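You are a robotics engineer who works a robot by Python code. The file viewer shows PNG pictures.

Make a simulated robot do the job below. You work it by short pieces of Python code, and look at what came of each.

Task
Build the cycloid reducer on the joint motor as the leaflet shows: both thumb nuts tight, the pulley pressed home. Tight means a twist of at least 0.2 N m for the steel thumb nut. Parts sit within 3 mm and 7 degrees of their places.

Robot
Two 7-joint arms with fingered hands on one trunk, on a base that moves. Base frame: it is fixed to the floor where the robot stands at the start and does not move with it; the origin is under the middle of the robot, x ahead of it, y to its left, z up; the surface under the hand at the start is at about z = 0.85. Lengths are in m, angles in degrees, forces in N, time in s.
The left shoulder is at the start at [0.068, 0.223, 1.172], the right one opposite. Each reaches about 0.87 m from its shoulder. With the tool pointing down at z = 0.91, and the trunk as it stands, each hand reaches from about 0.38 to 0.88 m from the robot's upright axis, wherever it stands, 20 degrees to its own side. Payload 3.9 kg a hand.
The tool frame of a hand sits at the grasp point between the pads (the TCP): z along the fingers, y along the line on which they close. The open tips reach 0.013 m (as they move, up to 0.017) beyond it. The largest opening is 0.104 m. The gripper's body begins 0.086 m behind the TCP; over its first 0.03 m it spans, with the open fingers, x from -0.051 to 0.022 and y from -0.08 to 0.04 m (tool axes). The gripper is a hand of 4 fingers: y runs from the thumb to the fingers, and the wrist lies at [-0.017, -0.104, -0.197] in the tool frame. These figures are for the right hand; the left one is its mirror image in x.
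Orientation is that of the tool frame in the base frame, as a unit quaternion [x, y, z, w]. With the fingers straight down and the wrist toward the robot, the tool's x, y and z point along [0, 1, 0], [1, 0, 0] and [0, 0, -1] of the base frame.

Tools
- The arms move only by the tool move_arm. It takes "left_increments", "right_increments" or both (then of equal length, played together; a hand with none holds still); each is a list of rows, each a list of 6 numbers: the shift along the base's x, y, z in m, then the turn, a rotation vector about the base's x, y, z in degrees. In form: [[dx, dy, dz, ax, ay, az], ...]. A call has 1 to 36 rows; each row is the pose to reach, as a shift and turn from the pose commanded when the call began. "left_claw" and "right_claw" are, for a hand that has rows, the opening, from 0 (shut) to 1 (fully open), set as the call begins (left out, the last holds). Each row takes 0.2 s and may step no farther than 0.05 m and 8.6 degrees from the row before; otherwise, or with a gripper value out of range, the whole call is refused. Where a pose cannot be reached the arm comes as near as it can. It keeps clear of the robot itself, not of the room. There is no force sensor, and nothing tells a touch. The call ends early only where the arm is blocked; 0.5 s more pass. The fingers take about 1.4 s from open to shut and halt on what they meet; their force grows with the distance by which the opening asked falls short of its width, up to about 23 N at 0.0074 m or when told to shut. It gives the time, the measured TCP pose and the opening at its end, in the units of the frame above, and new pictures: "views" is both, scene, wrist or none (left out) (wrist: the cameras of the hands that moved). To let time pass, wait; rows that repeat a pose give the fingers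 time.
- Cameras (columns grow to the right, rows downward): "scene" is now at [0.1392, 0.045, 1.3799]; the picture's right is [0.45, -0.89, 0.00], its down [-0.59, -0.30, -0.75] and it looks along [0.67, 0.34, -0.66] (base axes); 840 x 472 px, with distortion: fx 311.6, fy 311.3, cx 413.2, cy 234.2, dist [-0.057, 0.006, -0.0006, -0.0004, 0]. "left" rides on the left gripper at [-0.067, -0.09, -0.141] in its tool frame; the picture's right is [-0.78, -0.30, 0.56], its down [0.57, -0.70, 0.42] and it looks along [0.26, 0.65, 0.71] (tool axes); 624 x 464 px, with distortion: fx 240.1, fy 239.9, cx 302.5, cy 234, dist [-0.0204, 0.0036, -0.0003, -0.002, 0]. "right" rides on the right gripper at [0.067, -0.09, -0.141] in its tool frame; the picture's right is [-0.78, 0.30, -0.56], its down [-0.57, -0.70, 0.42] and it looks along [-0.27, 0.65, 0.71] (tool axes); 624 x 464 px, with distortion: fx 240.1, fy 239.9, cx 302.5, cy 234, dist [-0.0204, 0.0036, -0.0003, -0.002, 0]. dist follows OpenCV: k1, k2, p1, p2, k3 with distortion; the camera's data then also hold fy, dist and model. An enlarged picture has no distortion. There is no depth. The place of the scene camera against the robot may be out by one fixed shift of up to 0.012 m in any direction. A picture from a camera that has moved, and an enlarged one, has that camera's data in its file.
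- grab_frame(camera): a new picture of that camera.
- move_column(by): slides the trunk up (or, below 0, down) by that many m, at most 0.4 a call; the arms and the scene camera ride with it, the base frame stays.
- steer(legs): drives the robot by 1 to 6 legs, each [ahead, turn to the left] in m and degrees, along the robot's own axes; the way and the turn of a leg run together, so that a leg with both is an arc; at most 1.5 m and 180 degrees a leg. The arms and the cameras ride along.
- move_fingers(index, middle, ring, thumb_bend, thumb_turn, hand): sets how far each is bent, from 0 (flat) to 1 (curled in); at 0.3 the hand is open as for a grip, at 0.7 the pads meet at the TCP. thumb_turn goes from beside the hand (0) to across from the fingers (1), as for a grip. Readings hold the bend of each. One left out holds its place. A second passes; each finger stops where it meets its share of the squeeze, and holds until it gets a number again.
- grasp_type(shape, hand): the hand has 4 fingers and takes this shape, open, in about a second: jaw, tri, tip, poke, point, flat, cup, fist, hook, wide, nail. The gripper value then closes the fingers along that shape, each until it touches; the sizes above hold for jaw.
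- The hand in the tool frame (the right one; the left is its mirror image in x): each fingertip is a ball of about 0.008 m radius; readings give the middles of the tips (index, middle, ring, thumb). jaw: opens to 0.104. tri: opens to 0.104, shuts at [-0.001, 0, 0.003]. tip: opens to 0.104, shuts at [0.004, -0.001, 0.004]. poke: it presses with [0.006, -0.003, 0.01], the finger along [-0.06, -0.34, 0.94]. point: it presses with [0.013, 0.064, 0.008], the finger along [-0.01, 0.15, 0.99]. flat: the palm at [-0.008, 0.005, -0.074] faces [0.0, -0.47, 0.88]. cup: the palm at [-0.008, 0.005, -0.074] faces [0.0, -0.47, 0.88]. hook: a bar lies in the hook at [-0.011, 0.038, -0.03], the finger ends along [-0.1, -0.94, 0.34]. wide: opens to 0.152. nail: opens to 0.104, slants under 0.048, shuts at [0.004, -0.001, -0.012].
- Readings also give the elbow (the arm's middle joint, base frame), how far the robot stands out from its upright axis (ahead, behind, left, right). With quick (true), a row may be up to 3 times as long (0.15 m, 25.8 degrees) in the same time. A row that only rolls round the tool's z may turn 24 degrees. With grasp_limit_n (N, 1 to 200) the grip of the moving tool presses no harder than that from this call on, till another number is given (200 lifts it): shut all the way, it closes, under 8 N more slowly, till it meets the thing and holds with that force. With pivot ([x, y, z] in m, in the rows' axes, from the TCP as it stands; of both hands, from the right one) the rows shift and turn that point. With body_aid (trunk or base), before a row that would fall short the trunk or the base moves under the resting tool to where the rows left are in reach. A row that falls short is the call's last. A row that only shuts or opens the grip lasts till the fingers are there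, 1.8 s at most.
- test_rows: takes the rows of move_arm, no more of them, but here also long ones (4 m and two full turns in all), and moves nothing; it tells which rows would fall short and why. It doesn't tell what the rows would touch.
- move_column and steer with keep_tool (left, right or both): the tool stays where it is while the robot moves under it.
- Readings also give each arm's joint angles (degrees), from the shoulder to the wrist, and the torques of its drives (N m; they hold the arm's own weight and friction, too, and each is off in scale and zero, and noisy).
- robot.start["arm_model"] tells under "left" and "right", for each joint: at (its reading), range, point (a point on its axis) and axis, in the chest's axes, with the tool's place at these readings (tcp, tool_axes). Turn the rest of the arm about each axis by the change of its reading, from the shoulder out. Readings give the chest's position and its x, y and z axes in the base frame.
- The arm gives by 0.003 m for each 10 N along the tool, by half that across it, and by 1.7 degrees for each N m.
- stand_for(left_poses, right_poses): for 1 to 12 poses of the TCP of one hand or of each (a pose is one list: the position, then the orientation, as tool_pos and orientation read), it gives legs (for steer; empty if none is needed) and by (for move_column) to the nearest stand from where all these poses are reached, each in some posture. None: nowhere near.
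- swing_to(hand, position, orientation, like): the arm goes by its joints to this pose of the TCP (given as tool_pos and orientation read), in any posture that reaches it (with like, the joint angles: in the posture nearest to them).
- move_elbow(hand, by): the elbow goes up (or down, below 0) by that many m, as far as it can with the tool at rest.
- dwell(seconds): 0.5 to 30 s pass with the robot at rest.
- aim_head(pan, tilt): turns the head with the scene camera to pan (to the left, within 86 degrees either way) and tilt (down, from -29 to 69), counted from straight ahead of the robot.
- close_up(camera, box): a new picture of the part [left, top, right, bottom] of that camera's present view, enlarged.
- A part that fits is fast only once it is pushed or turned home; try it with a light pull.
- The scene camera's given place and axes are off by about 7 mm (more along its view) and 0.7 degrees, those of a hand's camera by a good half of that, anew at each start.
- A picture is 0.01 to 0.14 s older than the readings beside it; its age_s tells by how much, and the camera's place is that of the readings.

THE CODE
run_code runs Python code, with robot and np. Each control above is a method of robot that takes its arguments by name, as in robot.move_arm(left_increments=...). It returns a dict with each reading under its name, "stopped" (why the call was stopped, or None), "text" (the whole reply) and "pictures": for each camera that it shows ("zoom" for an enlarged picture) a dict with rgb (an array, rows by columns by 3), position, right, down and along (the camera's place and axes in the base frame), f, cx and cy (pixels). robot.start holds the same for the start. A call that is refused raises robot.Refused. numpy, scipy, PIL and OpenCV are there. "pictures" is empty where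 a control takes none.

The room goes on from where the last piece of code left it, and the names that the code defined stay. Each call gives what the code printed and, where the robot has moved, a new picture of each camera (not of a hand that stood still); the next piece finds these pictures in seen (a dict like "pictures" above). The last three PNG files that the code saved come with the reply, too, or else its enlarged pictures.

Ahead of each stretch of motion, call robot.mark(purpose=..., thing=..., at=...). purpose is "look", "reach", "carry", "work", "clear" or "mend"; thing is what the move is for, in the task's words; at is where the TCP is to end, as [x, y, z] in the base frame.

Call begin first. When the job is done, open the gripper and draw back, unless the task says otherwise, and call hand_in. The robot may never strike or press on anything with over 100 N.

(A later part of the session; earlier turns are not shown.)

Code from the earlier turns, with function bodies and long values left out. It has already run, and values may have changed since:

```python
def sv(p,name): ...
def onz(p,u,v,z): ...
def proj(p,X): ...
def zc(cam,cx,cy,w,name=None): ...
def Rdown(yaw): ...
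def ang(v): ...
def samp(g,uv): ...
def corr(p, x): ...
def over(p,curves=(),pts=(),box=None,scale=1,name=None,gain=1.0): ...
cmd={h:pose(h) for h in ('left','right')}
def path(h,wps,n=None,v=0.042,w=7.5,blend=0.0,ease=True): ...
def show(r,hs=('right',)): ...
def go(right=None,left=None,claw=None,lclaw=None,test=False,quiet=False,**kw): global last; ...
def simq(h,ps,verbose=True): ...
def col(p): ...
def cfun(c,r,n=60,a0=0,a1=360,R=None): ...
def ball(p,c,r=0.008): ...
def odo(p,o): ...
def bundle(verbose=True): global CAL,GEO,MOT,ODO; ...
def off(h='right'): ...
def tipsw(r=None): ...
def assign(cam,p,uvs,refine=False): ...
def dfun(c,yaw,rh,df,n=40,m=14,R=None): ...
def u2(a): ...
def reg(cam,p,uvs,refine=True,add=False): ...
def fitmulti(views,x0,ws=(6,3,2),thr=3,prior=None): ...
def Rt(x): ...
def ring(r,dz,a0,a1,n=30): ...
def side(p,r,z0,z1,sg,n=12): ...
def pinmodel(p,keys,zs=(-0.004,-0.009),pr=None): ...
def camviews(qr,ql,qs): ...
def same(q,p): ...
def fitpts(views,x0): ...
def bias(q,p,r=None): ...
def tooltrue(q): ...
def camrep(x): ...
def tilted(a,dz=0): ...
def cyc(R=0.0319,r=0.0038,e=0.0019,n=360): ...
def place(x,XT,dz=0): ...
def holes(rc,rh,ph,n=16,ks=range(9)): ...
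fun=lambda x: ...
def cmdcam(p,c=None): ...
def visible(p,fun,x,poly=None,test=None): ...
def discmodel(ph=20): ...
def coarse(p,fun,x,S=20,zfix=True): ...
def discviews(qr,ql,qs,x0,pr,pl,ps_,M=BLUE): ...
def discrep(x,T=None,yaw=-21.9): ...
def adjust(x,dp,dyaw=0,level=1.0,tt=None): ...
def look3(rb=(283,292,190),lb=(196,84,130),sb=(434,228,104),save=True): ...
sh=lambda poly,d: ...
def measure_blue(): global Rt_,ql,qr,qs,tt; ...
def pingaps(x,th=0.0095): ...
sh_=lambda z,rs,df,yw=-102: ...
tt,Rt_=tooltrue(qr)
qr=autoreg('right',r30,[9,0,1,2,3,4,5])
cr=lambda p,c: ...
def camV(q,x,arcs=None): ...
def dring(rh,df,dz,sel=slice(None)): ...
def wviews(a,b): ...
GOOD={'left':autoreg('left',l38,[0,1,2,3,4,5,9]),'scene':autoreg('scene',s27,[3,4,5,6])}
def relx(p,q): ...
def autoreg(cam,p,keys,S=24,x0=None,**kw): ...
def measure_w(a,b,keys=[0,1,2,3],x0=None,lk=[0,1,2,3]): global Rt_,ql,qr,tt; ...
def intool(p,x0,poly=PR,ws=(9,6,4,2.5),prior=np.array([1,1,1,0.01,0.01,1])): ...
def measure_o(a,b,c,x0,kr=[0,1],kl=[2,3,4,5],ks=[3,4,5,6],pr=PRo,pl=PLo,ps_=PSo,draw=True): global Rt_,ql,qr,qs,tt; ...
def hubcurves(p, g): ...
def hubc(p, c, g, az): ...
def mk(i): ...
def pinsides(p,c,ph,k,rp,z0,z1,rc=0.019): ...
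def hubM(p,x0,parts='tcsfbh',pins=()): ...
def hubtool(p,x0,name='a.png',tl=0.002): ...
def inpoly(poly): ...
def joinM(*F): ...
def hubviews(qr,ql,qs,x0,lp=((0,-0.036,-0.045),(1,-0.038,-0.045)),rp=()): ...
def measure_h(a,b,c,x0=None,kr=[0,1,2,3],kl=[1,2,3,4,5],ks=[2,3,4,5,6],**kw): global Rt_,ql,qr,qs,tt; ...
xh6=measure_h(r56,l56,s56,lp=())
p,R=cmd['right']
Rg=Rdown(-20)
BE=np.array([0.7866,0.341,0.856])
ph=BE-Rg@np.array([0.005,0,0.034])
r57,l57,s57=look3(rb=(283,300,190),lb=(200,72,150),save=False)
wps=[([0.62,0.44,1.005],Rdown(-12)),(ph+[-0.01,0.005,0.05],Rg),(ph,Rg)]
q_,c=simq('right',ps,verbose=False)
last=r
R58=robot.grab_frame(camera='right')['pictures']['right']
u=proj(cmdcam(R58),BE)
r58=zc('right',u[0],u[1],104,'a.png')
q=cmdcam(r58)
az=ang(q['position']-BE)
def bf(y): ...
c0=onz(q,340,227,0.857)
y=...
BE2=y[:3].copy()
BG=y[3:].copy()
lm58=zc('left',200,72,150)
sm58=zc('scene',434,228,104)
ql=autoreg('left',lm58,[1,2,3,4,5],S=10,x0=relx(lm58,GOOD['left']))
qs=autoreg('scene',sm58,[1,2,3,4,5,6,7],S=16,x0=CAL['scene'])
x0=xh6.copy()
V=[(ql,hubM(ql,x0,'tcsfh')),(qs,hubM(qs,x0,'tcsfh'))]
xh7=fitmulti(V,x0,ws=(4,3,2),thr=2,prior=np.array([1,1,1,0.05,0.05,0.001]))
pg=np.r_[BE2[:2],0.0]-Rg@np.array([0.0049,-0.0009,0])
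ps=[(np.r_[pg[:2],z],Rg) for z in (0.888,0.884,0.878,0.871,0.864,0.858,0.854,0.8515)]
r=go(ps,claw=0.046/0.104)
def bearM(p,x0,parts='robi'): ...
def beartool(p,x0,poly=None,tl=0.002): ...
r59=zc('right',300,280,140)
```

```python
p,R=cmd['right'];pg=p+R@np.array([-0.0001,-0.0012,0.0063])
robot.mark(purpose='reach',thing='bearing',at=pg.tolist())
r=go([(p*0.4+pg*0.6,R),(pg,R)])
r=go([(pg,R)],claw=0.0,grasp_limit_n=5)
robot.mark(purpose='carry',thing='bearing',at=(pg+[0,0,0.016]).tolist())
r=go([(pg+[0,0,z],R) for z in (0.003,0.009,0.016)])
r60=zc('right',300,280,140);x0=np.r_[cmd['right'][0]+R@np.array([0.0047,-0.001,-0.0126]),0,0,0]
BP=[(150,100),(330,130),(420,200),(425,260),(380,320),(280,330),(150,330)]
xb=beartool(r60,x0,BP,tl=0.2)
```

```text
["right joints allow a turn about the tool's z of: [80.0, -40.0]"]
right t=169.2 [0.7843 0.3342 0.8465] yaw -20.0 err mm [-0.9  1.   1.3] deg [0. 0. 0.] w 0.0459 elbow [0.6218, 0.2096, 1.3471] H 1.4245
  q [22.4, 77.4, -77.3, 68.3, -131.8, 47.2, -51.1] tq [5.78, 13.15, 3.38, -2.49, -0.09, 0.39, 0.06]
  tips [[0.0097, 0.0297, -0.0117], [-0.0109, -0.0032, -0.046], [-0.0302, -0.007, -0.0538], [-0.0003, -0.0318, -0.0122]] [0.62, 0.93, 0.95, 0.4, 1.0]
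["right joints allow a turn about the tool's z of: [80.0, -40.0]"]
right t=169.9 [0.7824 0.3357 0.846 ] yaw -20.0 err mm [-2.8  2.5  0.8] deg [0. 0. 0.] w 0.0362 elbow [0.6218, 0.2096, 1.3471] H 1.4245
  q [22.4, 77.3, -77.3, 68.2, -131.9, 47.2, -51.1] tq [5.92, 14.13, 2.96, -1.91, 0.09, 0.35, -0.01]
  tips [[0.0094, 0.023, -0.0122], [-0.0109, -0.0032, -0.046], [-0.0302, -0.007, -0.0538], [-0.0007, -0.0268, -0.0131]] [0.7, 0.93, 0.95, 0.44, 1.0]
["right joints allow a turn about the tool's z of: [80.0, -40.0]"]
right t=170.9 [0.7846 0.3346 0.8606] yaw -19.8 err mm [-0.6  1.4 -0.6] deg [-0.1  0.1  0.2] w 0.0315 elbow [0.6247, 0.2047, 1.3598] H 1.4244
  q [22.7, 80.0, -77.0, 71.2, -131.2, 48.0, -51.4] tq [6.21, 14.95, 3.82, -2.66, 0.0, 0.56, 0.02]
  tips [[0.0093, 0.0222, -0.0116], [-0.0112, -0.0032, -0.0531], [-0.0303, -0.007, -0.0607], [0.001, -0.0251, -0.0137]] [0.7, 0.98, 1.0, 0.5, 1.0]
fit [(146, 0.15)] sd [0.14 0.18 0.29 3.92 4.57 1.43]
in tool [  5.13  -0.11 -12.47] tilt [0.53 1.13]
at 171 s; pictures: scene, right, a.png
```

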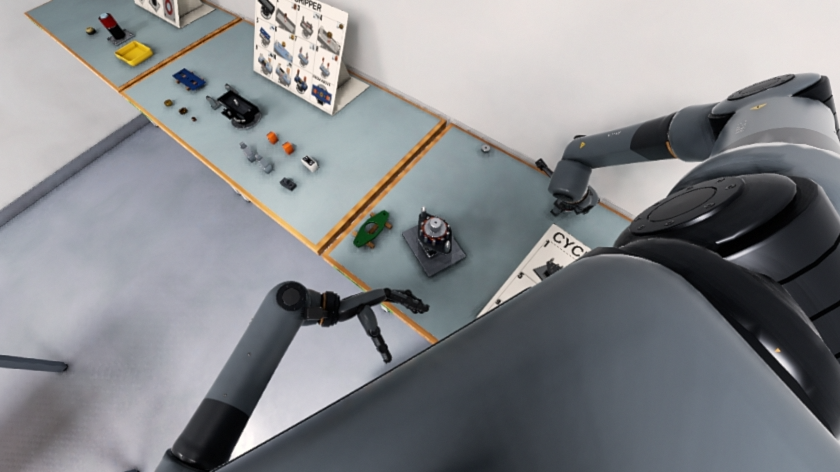

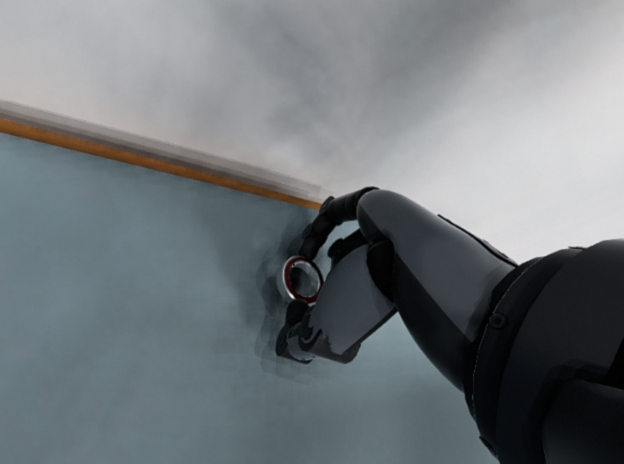

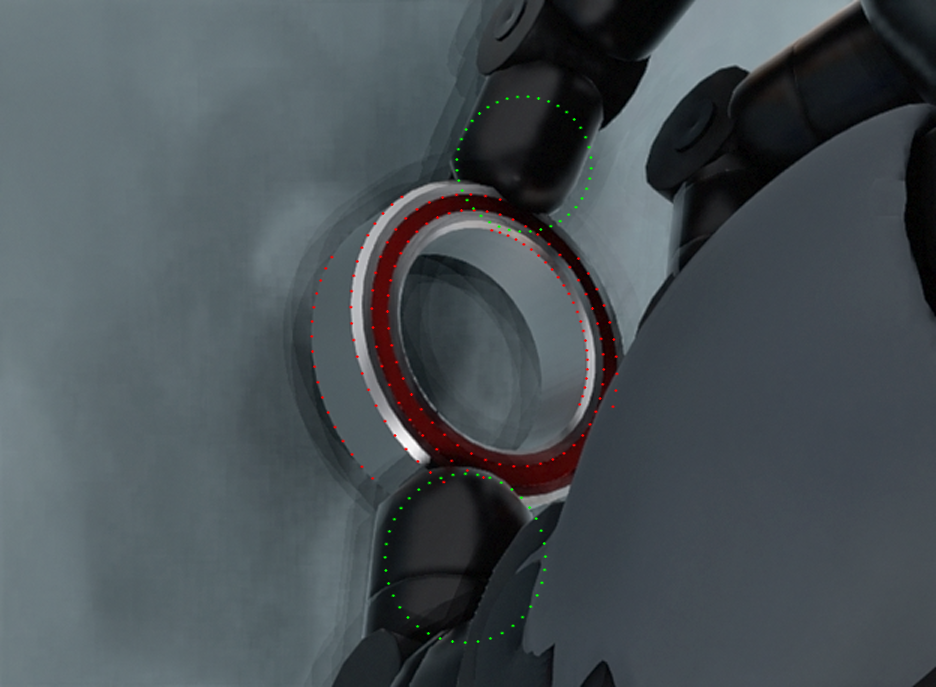

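```python
p,R=cmd['right'];Rp=Rdown(-5)
bdt=np.array([0.0051,-0.0001,-0.0125])
pt=MOT[:3]+[-0.0003,0,0.0315+0.010]-Rp@bdt+np.array([0.0015,-0.001,0.0015]);print(pt)
wps=[(p+[-0.01,0.006,0.07],R),([0.62,0.44,1.0],Rdown(-12)),(np.r_[pt[:2],1.005],Rp),(pt,Rp)]
ps=path('right',wps,v=0.032,w=6.5,blend=1.0);print(len(ps))
q_,c=simq('right',ps,verbose=False);print(q_,c);print(np.array([a for a,b in ps[-6:]]))
robot.mark(purpose='carry',thing='bearing',at=pt.tolist())
if c>0.035 and len(ps)<=36:
    r=go(ps)
    r61,l61,s61=look3(rb=(283,290,190),lb=(200,66,150))
```

```text
[0.4399 0.4959 0.9771]
19
[  41.9603   60.4561  -72.6397  110.2753 -140.3519  100.8011  -33.989 ] 0.06725024762488274
[[0.5131 0.4732 1.003 ]
 [0.4837 0.4823 1.0038]
 [0.4543 0.4914 1.0045]
 [0.4399 0.4958 0.9894]
 [0.4399 0.4959 0.9783]
 [0.4399 0.4959 0.9771]]
["right joints allow a turn about the tool's z of: [280.0, -120.0]"]
right t=175.2 [0.4402 0.4969 0.9789] yaw -5.1 err mm [0.3 1.  1.8] deg [-0.1 -0.2 -0.1] w 0.031 elbow [0.5882, 0.3131, 1.3262] H 1.4239
  q [42.6, 60.6, -73.3, 110.4, -140.0, 100.9, -33.6] tq [10.14, 7.18, 6.66, 2.7, 0.38, 0.66, 0.14]
  tips [[0.0093, 0.0222, -0.0116], [-0.0111, -0.003, -0.0564], [-0.0296, -0.0052, -0.0623], [-0.0004, -0.025, -0.0132]] [0.7, 1.0, 1.0, 0.5, 1.0]
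at 175 s; pictures: scene, right, a.png, b.png, c.png
```

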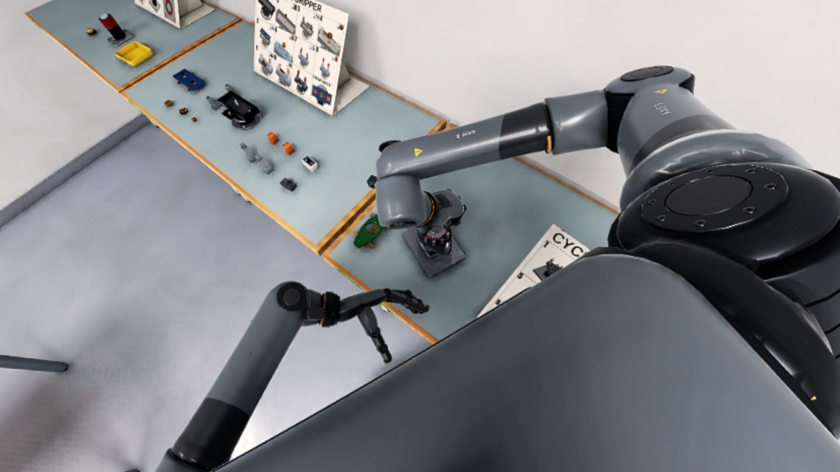

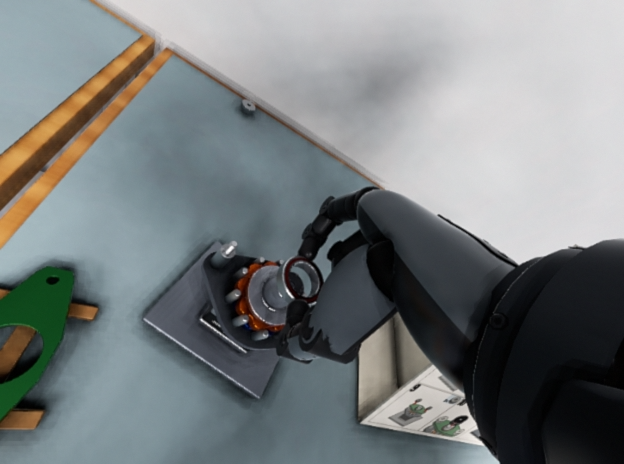

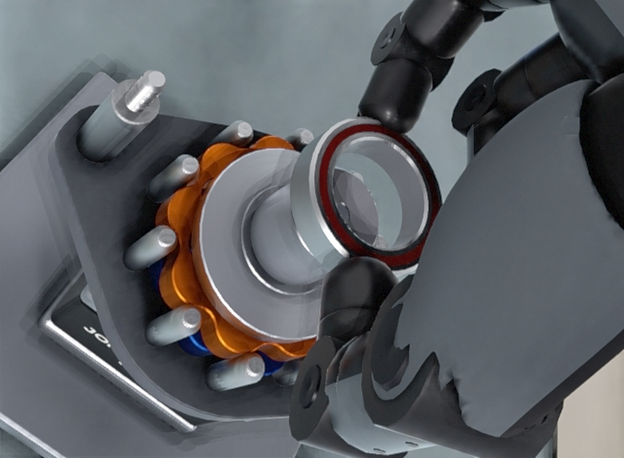

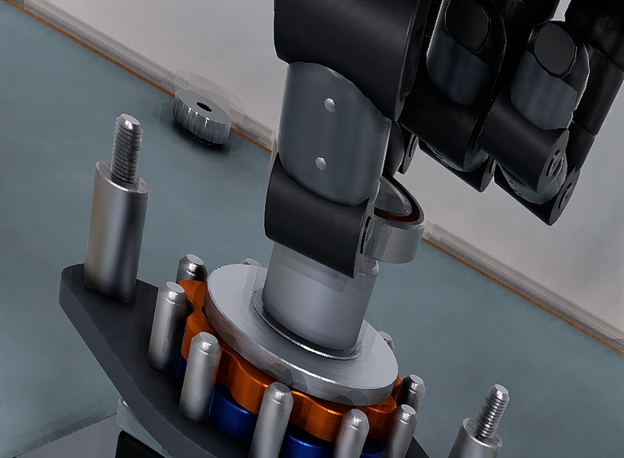

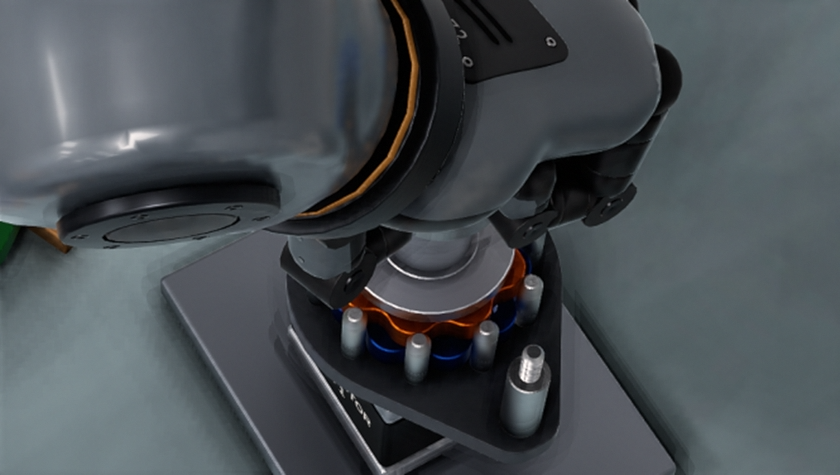

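```python
def bviews(qr,ql,x0):
    al=ang(ql['position']-x0[:3])
    return [(qr,visible(qr,bearM(qr,x0),x0,[(250,100),(350,110),(380,125),(450,170),(445,210),(410,260),(385,262),(320,255),(250,255)])),
            (ql,joinM(ring(0.0185,-0.0091,al+35,al+75,15),side(ql,0.0185,-0.0015,-0.0085,1,10),ring(0.0181,-0.0003,al+100,al+130,12),ring(BG[1],0,al+45,al+120,20)))]
def measure_b(a,b,x0=None,kr=[0,1,2,3,9],kl=[1,2,3,4,5]):
    global qr,ql,tt,Rt_
    qr=autoreg('right',a,kr);ql=autoreg('left',b,kl,S=10,x0=relx(b,GOOD['left']))
    tt,Rt_=tooltrue(qr);print('tool true - cmd',((tt-cmd['right'][0])*1000).round(1))
    if x0 is None: x0=np.r_[tt+Rt_@bdt,0,0,0]
    V=bviews(qr,ql,x0);x=fitmulti(V,x0,ws=(6,4,3,2),thr=2,prior=np.array([1,1,1,0.05,0.05,0.001]))
    fb=x[:3]+Rt(x)@[0,0,-0.01]
    print('top',((x[:3]-MOT[:3])*1000).round(2),'bottom',((fb-MOT[:3])*1000).round(2),'tilt',np.degrees(x[3:5]).round(2),'in tool',(Rt_.T@(x[:3]-tt)*1000).round(2))
    for q,nm in ((qr,'a.png'),(ql,'b.png')):
        over(q,[v[1](x)[0] for v in V if v[0] is q]+[(pinmodel(q,k,(-0.004,-0.009))[0],1) for k in [kr if q is qr else kl]]+[(hubM(q,xh7,'tsh')(xh7)[0],2)],scale=1.5,name=nm,gain=1.3)
    return x
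xb2=measure_b(r61,l61)
```

```text
right shift [2. 3.] dx [-0.5 -0.2  0.5  1.3  0.4  2.5] n 150 med 0.32
left shift [0. 0.] dx [-1.1 -0.9 -0.3  0.1  0.3  2.9] n 149 med 0.17
tool true - cmd [-0.5 -0.1  0.7]
fit [(141, 0.22), (57, 0.21)] sd [0.08 0.04 0.08 4.67 4.86 1.43]
top [ 0.56 -1.04 43.58] bottom [ 0.48 -0.96 33.58] tilt [0.44 0.44] in tool [  5.17  -0.17 -12.34]
at 175 s; pictures: a.png, b.png
```

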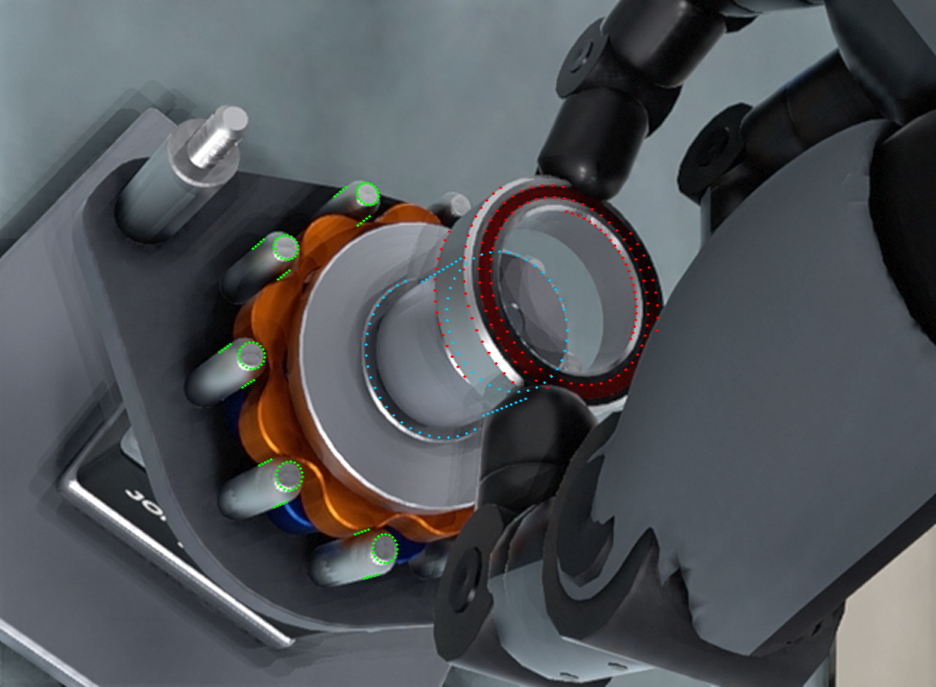

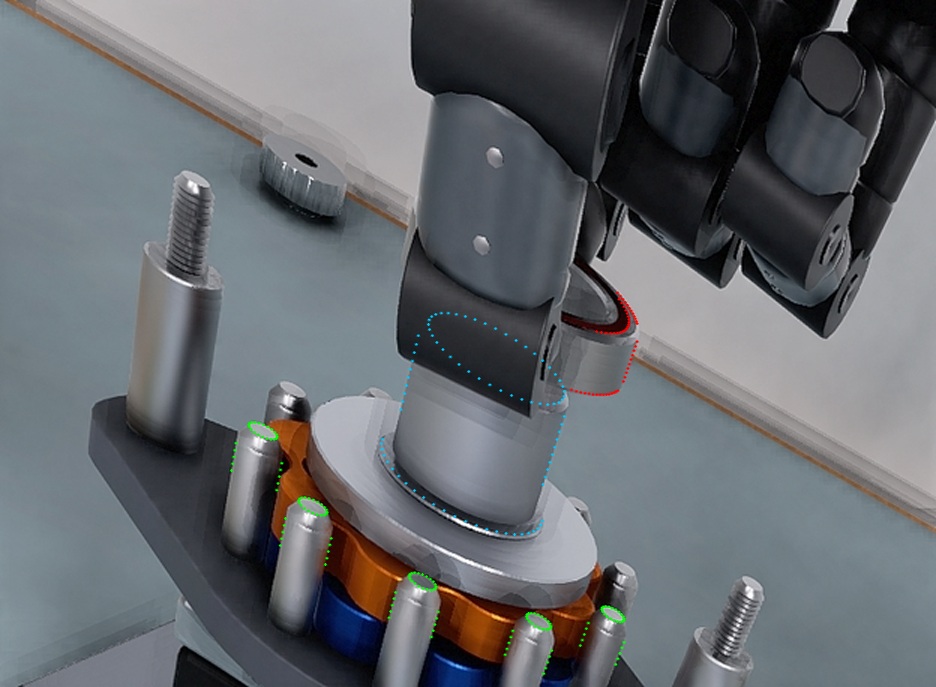

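```python
p,R=cmd['right'];d=np.array([-0.0007,0.0007,0]);p2=p+d+[0,0,-0.0095]
robot.mark(purpose='carry',thing='bearing',at=p2.tolist())
r=go([(p+d+[0,0,-z],R) for z in (0.002,0.0045,0.0065,0.008,0.0095)])
r62,l62,s62=look3(rb=(283,290,190),lb=(200,66,150),save=False)
xb3=measure_b(r62,l62)
```

```text
["right joints allow a turn about the tool's z of: [280.0, -60.0]"]
right t=176.7 [0.4389 0.4983 0.9679] yaw -5.1 err mm [-0.3  1.7  0.3] deg [-0.  -0.2 -0.1] w 0.0312 elbow [0.5844, 0.3172, 1.3193] H 1.4239
  q [42.2, 59.2, -73.8, 108.6, -140.8, 100.2, -33.4] tq [10.11, 6.4, 5.82, 2.13, 0.35, 0.46, 0.03]
  tips [[0.0093, 0.0222, -0.0116], [-0.0111, -0.003, -0.0564], [-0.0296, -0.0052, -0.0623], [0.001, -0.0262, -0.0127]] [0.7, 1.0, 1.0, 0.5, 1.0]
right shift [ 2. -3.] dx [-0.3  0.8 -0.1  0.2  0.3  3.8] n 150 med 0.27
left shift [0. 0.] dx [-1.3 -0.8 -0.4  0.3  0.8  2.9] n 150 med 0.17
tool true - cmd [-1.2  1.   0.4]
fit [(138, 0.99), (57, 0.3)] sd [0.12 0.05 0.13 7.78 6.76 1.43]
top [ 0.56  1.01 33.89] bottom [ 1.02  1.1  23.9 ] tilt [ 0.52 -2.64] in tool [  5.53   1.19 -12.54]
at 177 s; pictures: scene, right, a.png, b.png
```

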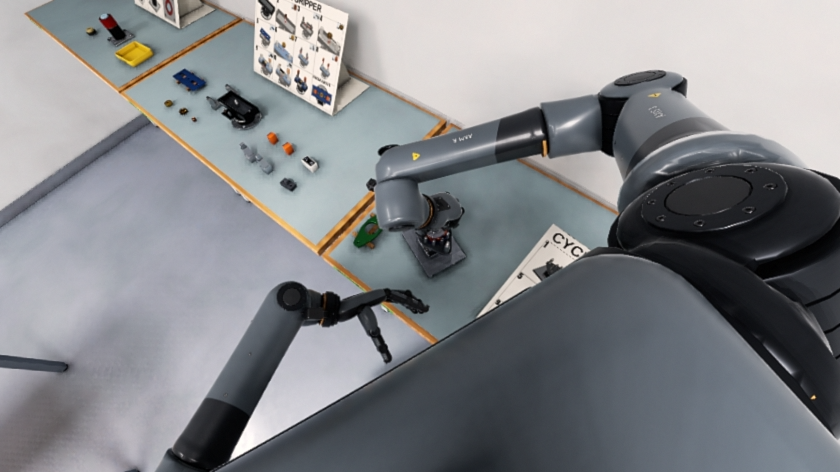

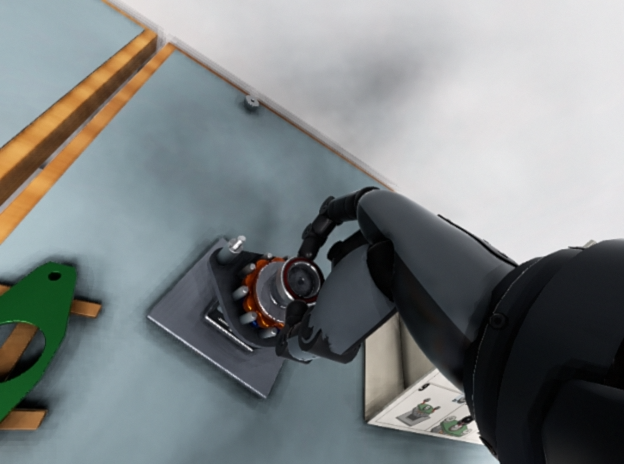

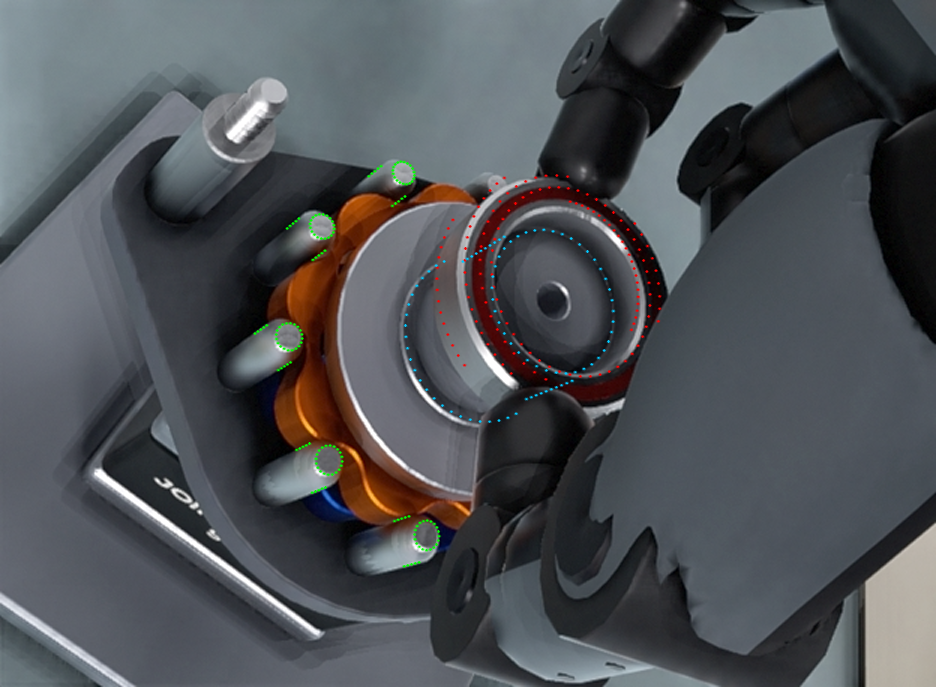

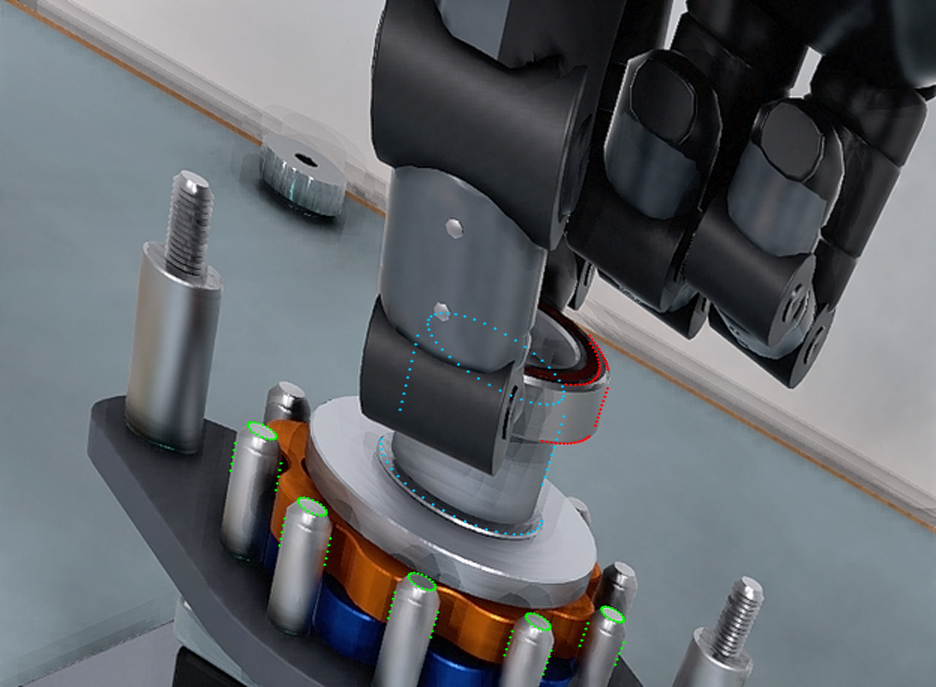

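```python
def redmap(p):
    c=p['rgb'].astype(float)+3;return np.clip((c[...,0]-np.maximum(c[...,1],c[...,2]))/c.sum(2),0,0.5)
def bcoarse(qs_,x0,rng=25):
    from scipy.ndimage import gaussian_filter
    ms=[gaussian_filter(((redmap(q)>0.25)&(q['rgb'][...,1]<45)).astype(float),1.5) for q in qs_];rr=ring(0.01547,0,0,360,80)
    def sc(y):
        x=np.r_[y,0];return -sum(samp(m,proj(q,rr(x)[0])).sum() for m,q in zip(ms,qs_))
    from scipy.optimize import differential_evolution as de
    b=[(x0[i]-0.004,x0[i]+0.004) for i in range(3)]+[(-np.radians(rng),np.radians(rng))]*2
    s=de(sc,b,seed=0,maxiter=60,popsize=20,tol=1e-4);print(s.fun);return np.r_[s.x,0]
x0=bcoarse([qr,ql],xb3);print((x0[:3]-MOT[:3])*1000,np.degrees(x0[3:5]))
xb3=measure_b(r62,l62,x0)
over(qr,name='c.png',box=[250,80,480,300],scale=4,gain=1.8)
```

```text
-92.90988663180394
[-0.7787  0.9703 33.4432] [-4.939  -1.0996]
right shift [ 2. -3.] dx [-0.3  0.8 -0.1  0.2  0.3  3.8] n 150 med 0.27
left shift [0. 0.] dx [-1.3 -0.8 -0.4  0.3  0.8  2.9] n 150 med 0.17
tool true - cmd [-1.2  1.   0.4]
fit [(140, 0.22), (57, 0.31)] sd [0.08 0.05 0.1  5.73 5.61 1.43]
top [-1.17  0.99 33.65] bottom [-0.86  0.3  23.68] tilt [-3.99 -1.81] in tool [  5.36  -0.53 -12.31]
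at 177 s; pictures: a.png, b.png, c.png
```

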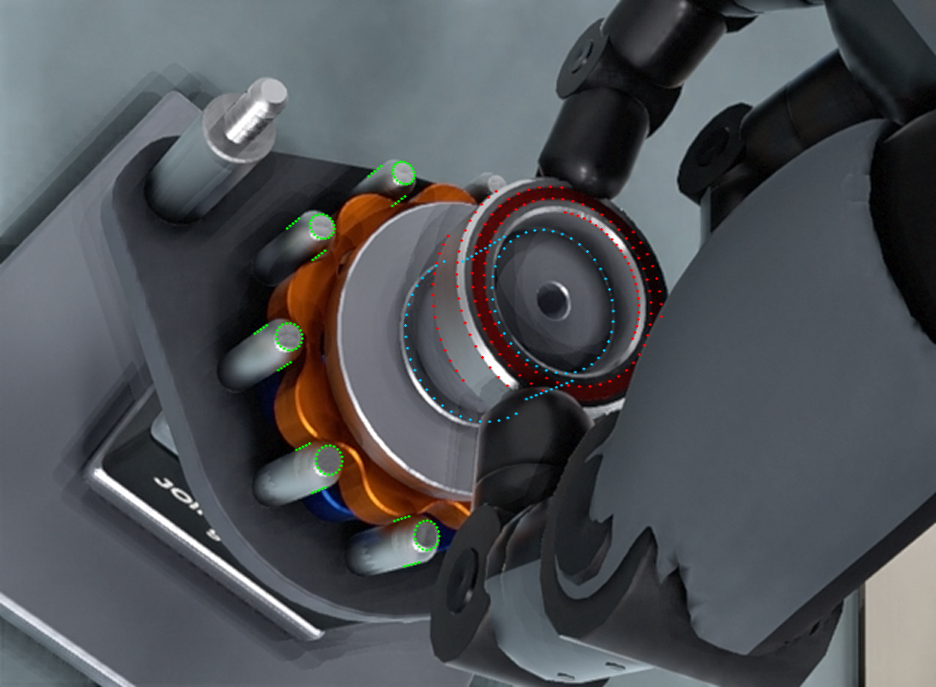

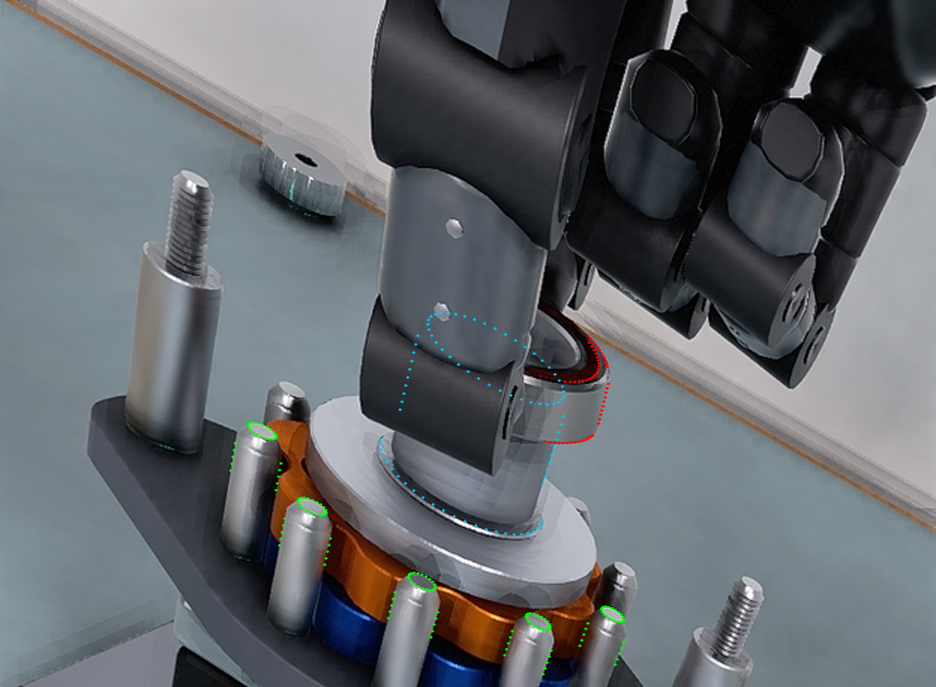

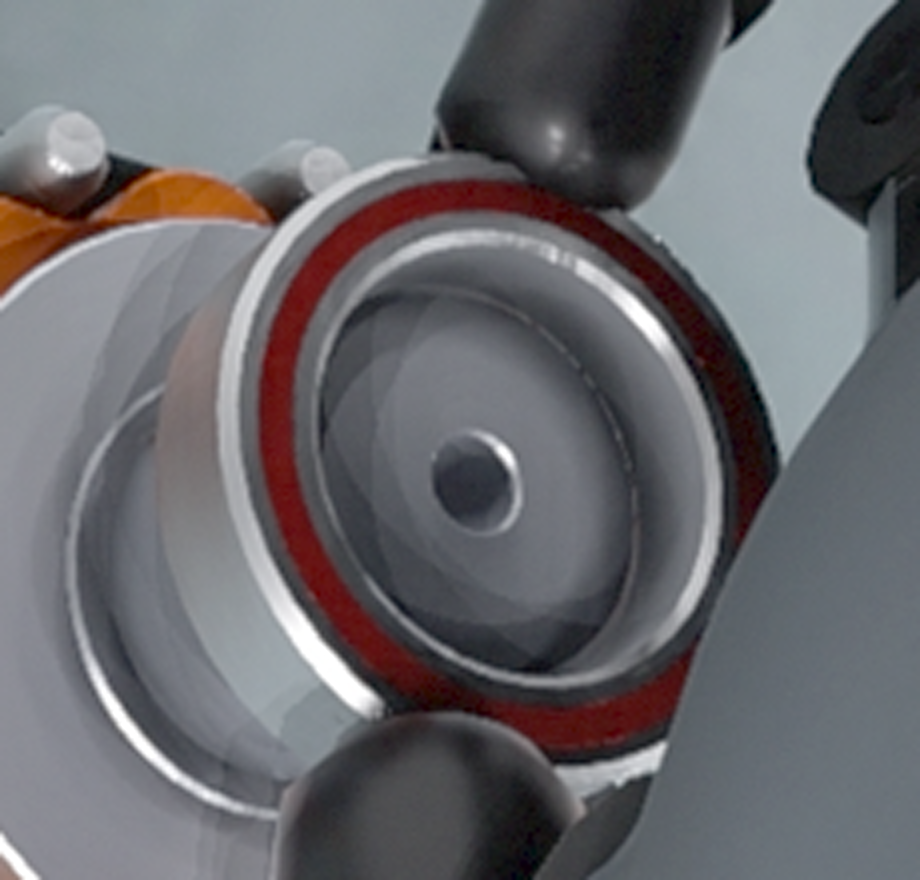

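```python
p,R=cmd['right'];d=np.array([0.0007,-0.0011,0]);p2=p+d+[0,0,-0.005]
robot.mark(purpose='carry',thing='bearing',at=p2.tolist())
r=go([(p+d+[0,0,-z],R) for z in (-0.0003,0.0,0.002,0.0035,0.005)])
r63,l63,s63=look3(rb=(283,290,190),lb=(200,66,150),save=False)
qr=autoreg('right',r63,[0,1,2,3,9]);ql=autoreg('left',l63,[1,2,3,4,5],S=10,x0=relx(l63,GOOD['left']));tt,Rt_=tooltrue(qr)
x0=bcoarse([qr,ql],np.r_[tt+Rt_@bdt,0,0,0]);xb4=measure_b(r63,l63,x0)
```

```text
["right joints allow a turn about the tool's z of: [280.0, -60.0]"]
right t=178.0 [0.4389 0.4977 0.9623] yaw -5.1 err mm [-1.   2.2 -0.3] deg [-0.  -0.2 -0.1] w 0.0312 elbow [0.5836, 0.3171, 1.3179] H 1.4239
  q [41.9, 58.8, -74.2, 107.9, -141.3, 99.6, -33.4] tq [9.92, 5.89, 6.13, 1.83, 0.32, 0.58, 0.11]
  tips [[0.0093, 0.0222, -0.0116], [-0.0111, -0.003, -0.0564], [-0.0296, -0.0052, -0.0623], [0.001, -0.0262, -0.0127]] [0.7, 1.0, 1.0, 0.5, 1.0]
right shift [ 0. -1.] dx [-0.2  0.4  0.7  0.4  0.8  2.3] n 150 med 0.28
left shift [0. 0.] dx [-1.2 -0.8 -0.3  0.3  0.6  2.9] n 150 med 0.17
-91.73165183537918
right shift [ 0. -1.] dx [-0.2  0.4  0.7  0.4  0.8  2.3] n 150 med 0.28
left shift [0. 0.] dx [-1.2 -0.8 -0.3  0.3  0.6  2.9] n 150 med 0.17
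tool true - cmd [-1.4  1.5 -0.5]
fit [(142, 0.24), (57, 0.24)] sd [0.08 0.04 0.08 4.83 5.45 1.43]
top [-0.73  0.39 27.79] bottom [-0.58  0.4  17.79] tilt [ 0.07 -0.87] in tool [  5.32  -0.6  -12.27]
at 178 s; pictures: scene, right, a.png, b.png
```

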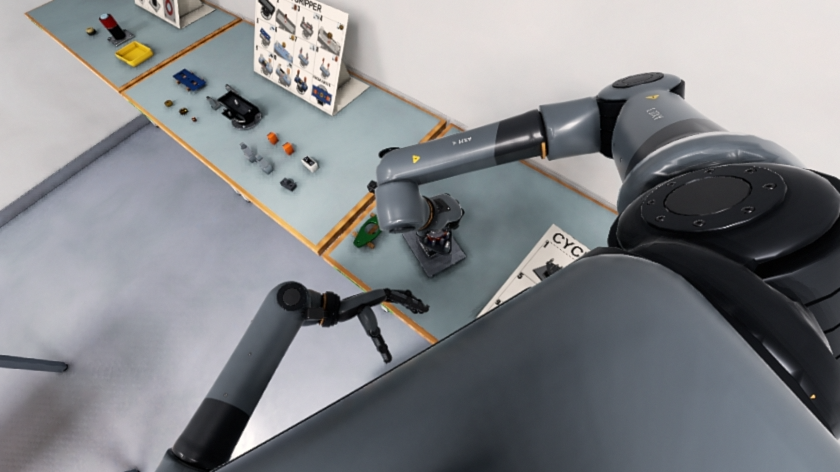

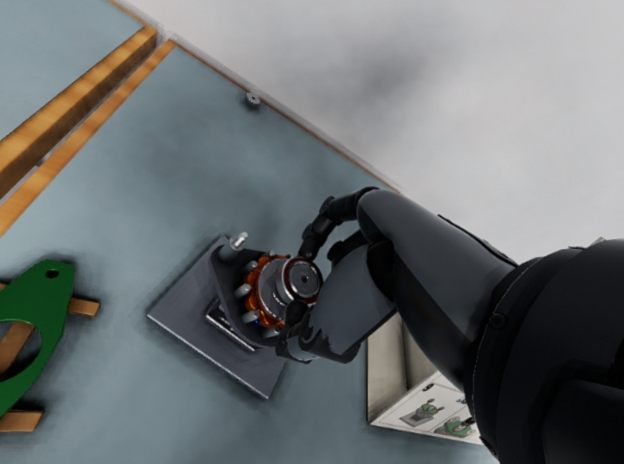

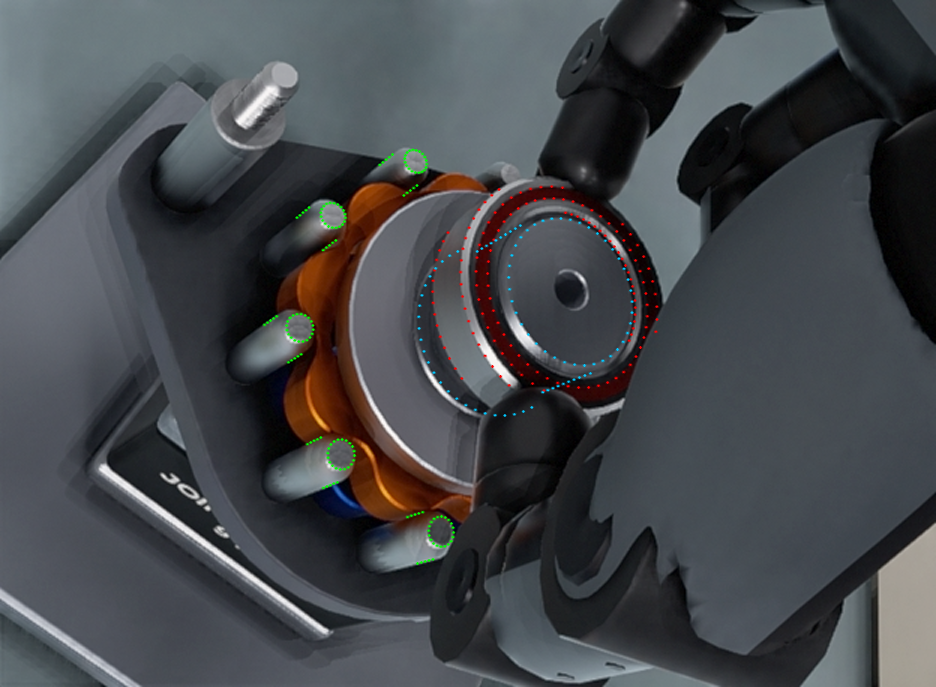

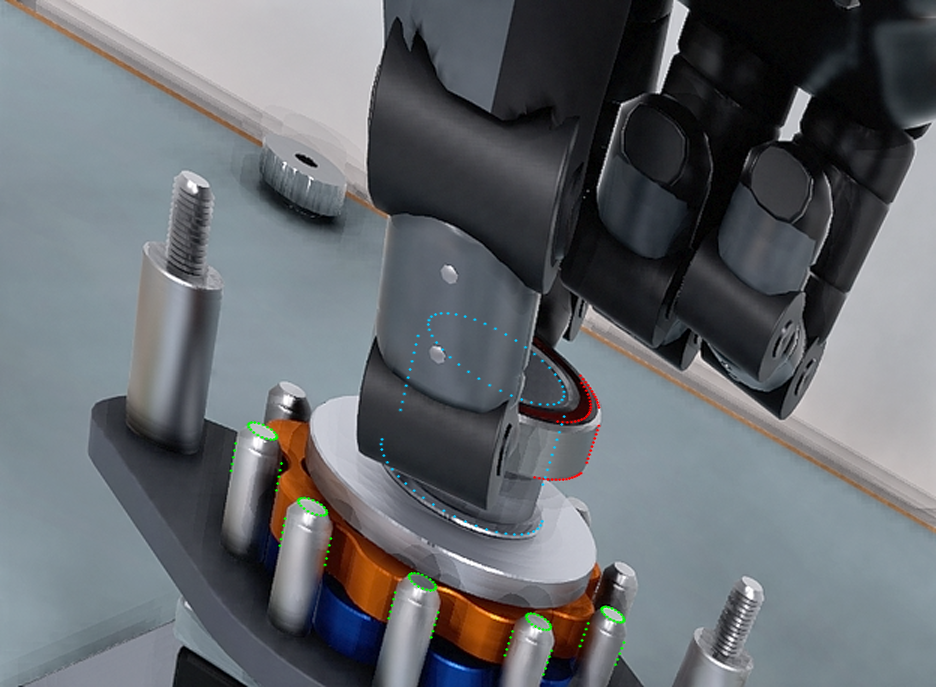

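```python
p,R=cmd['right'];d=np.array([0.0003,-0.0003,0]);p2=p+d+[0,0,-0.0133]
robot.mark(purpose='carry',thing='bearing',at=p2.tolist())
r=go([(p+d+[0,0,-z],R) for z in (0.002,0.0055,0.009,0.0118,0.0133)])
r64,l64,s64=look3(rb=(283,290,190),lb=(200,66,150),save=False)
qr=autoreg('right',r64,[0,1,2,3,9]);ql=autoreg('left',l64,[1,2,3,4,5],S=10,x0=relx(l64,GOOD['left']));tt,Rt_=tooltrue(qr)
x0=bcoarse([qr,ql],np.r_[tt+Rt_@bdt,0,0,0]);xb5=measure_b(r64,l64,x0,kl=[1,2,4,5])
```

```text
["right joints allow a turn about the tool's z of: [280.0, -60.0]"]
right t=179.3 [0.4403 0.4967 0.9475] yaw -5.1 err mm [ 0.1  1.5 -1.8] deg [-0.  -0.2 -0.1] w 0.0317 elbow [0.5811, 0.3178, 1.3126] H 1.424
  q [41.2, 57.7, -75.0, 106.0, -142.5, 98.2, -33.1] tq [8.75, 6.93, 4.34, 2.4, 0.65, 0.8, 0.04]
  tips [[0.0093, 0.0222, -0.0116], [-0.0111, -0.003, -0.0564], [-0.0296, -0.0052, -0.0623], [-0.0003, -0.0252, -0.0123]] [0.71, 1.0, 1.0, 0.5, 1.0]
right shift [ 8. -5.] dx [-1.8  1.3  0.   0.5  0.8  2.3] n 138 med 0.25
left shift [2. 0.] dx [-1.3 -0.7 -0.3  0.5  0.1  3.7] n 150 med 0.14
-55.9523003212237
right shift [ 8. -5.] dx [-1.8  1.3  0.   0.5  0.8  2.3] n 138 med 0.25
left shift [2. 0.] dx [-1.2 -0.8 -0.3  0.3 -0.1  3.4] n 120 med 0.14
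tool true - cmd [-1.1  0.7 -1.4]
fit [(130, 0.28), (57, 0.21)] sd [0.08 0.04 0.08 4.81 5.57 1.43]
top [-0.27 -0.62 14.47] bottom [-0.25 -0.5   4.47] tilt [ 0.67 -0.15] in tool [  5.41  -0.77 -13.19]
at 179 s; pictures: scene, right, a.png, b.png
```

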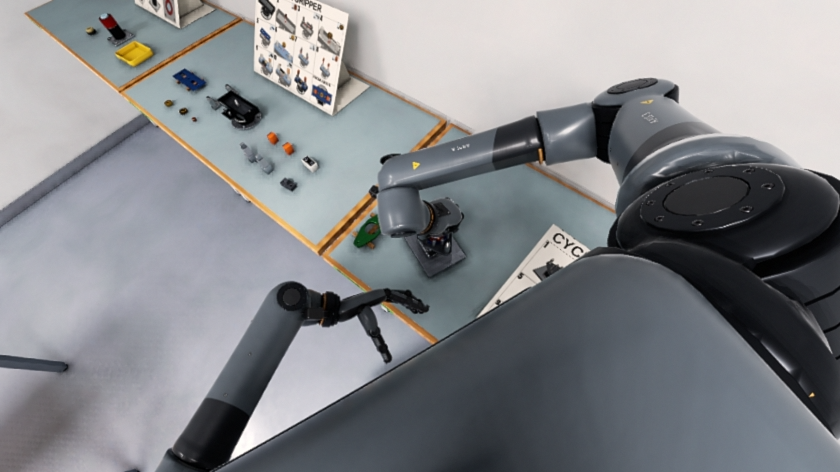

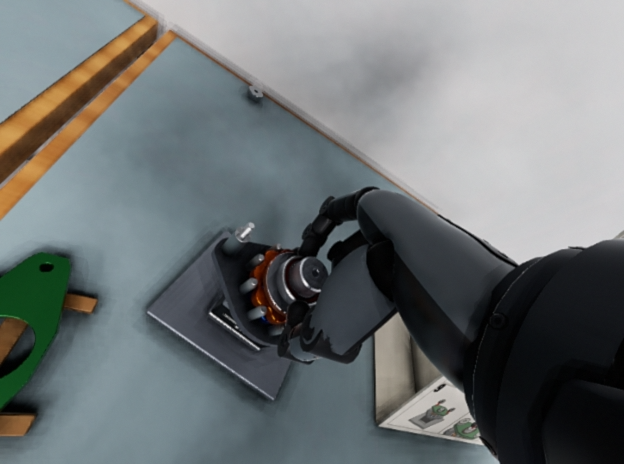

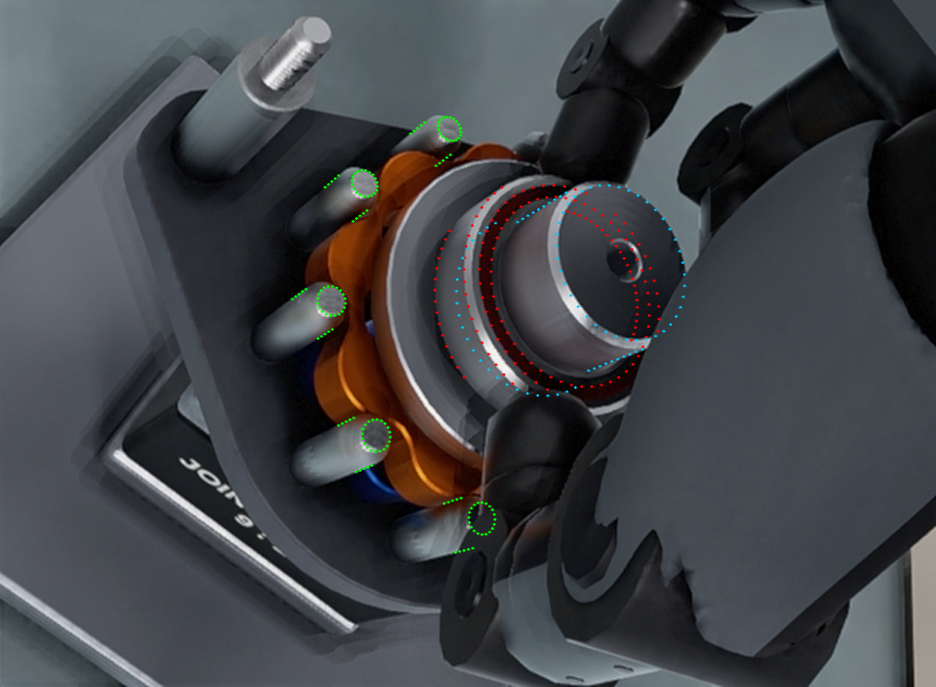

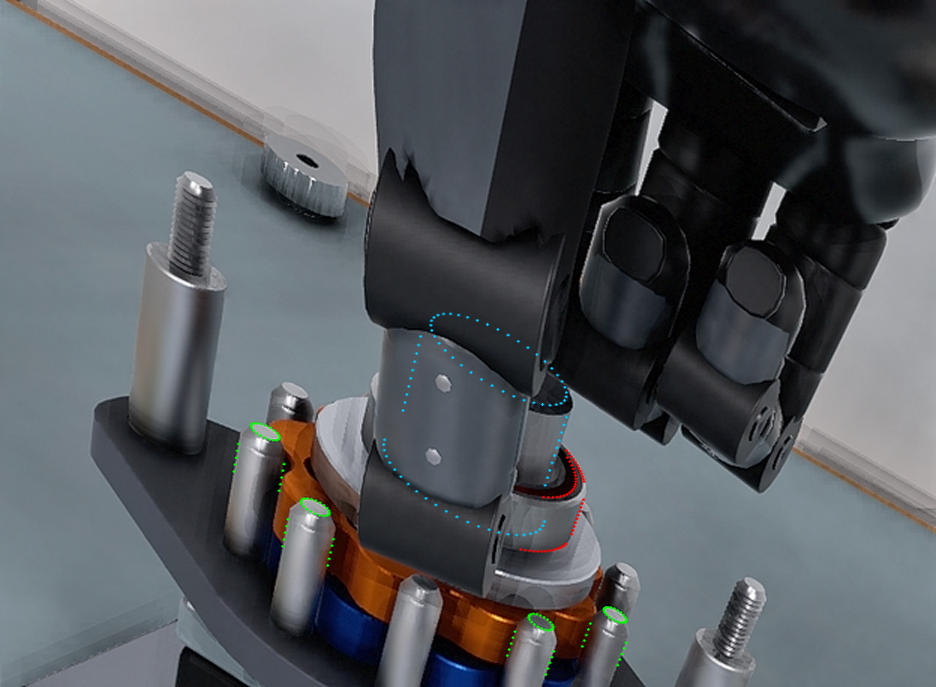

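```python
cr64=zc('right',100,345,300,'a.png');L64=robot.grab_frame(camera='left')['pictures']['left']
print(proj(corr(L64,CAL['left']),np.array([[0.35,0.645,0.87],[0.40,0.655,0.87],[0.30,0.635,0.87]])))
cl64=zc('left',60,190,200,'b.png');sv(L64,'c.png')
```

```text
[[-29.6324 112.183 ]
 [  4.6443  85.5057]
 [-75.9674 147.9489]]
at 179 s; pictures: a.png, b.png, c.png
```

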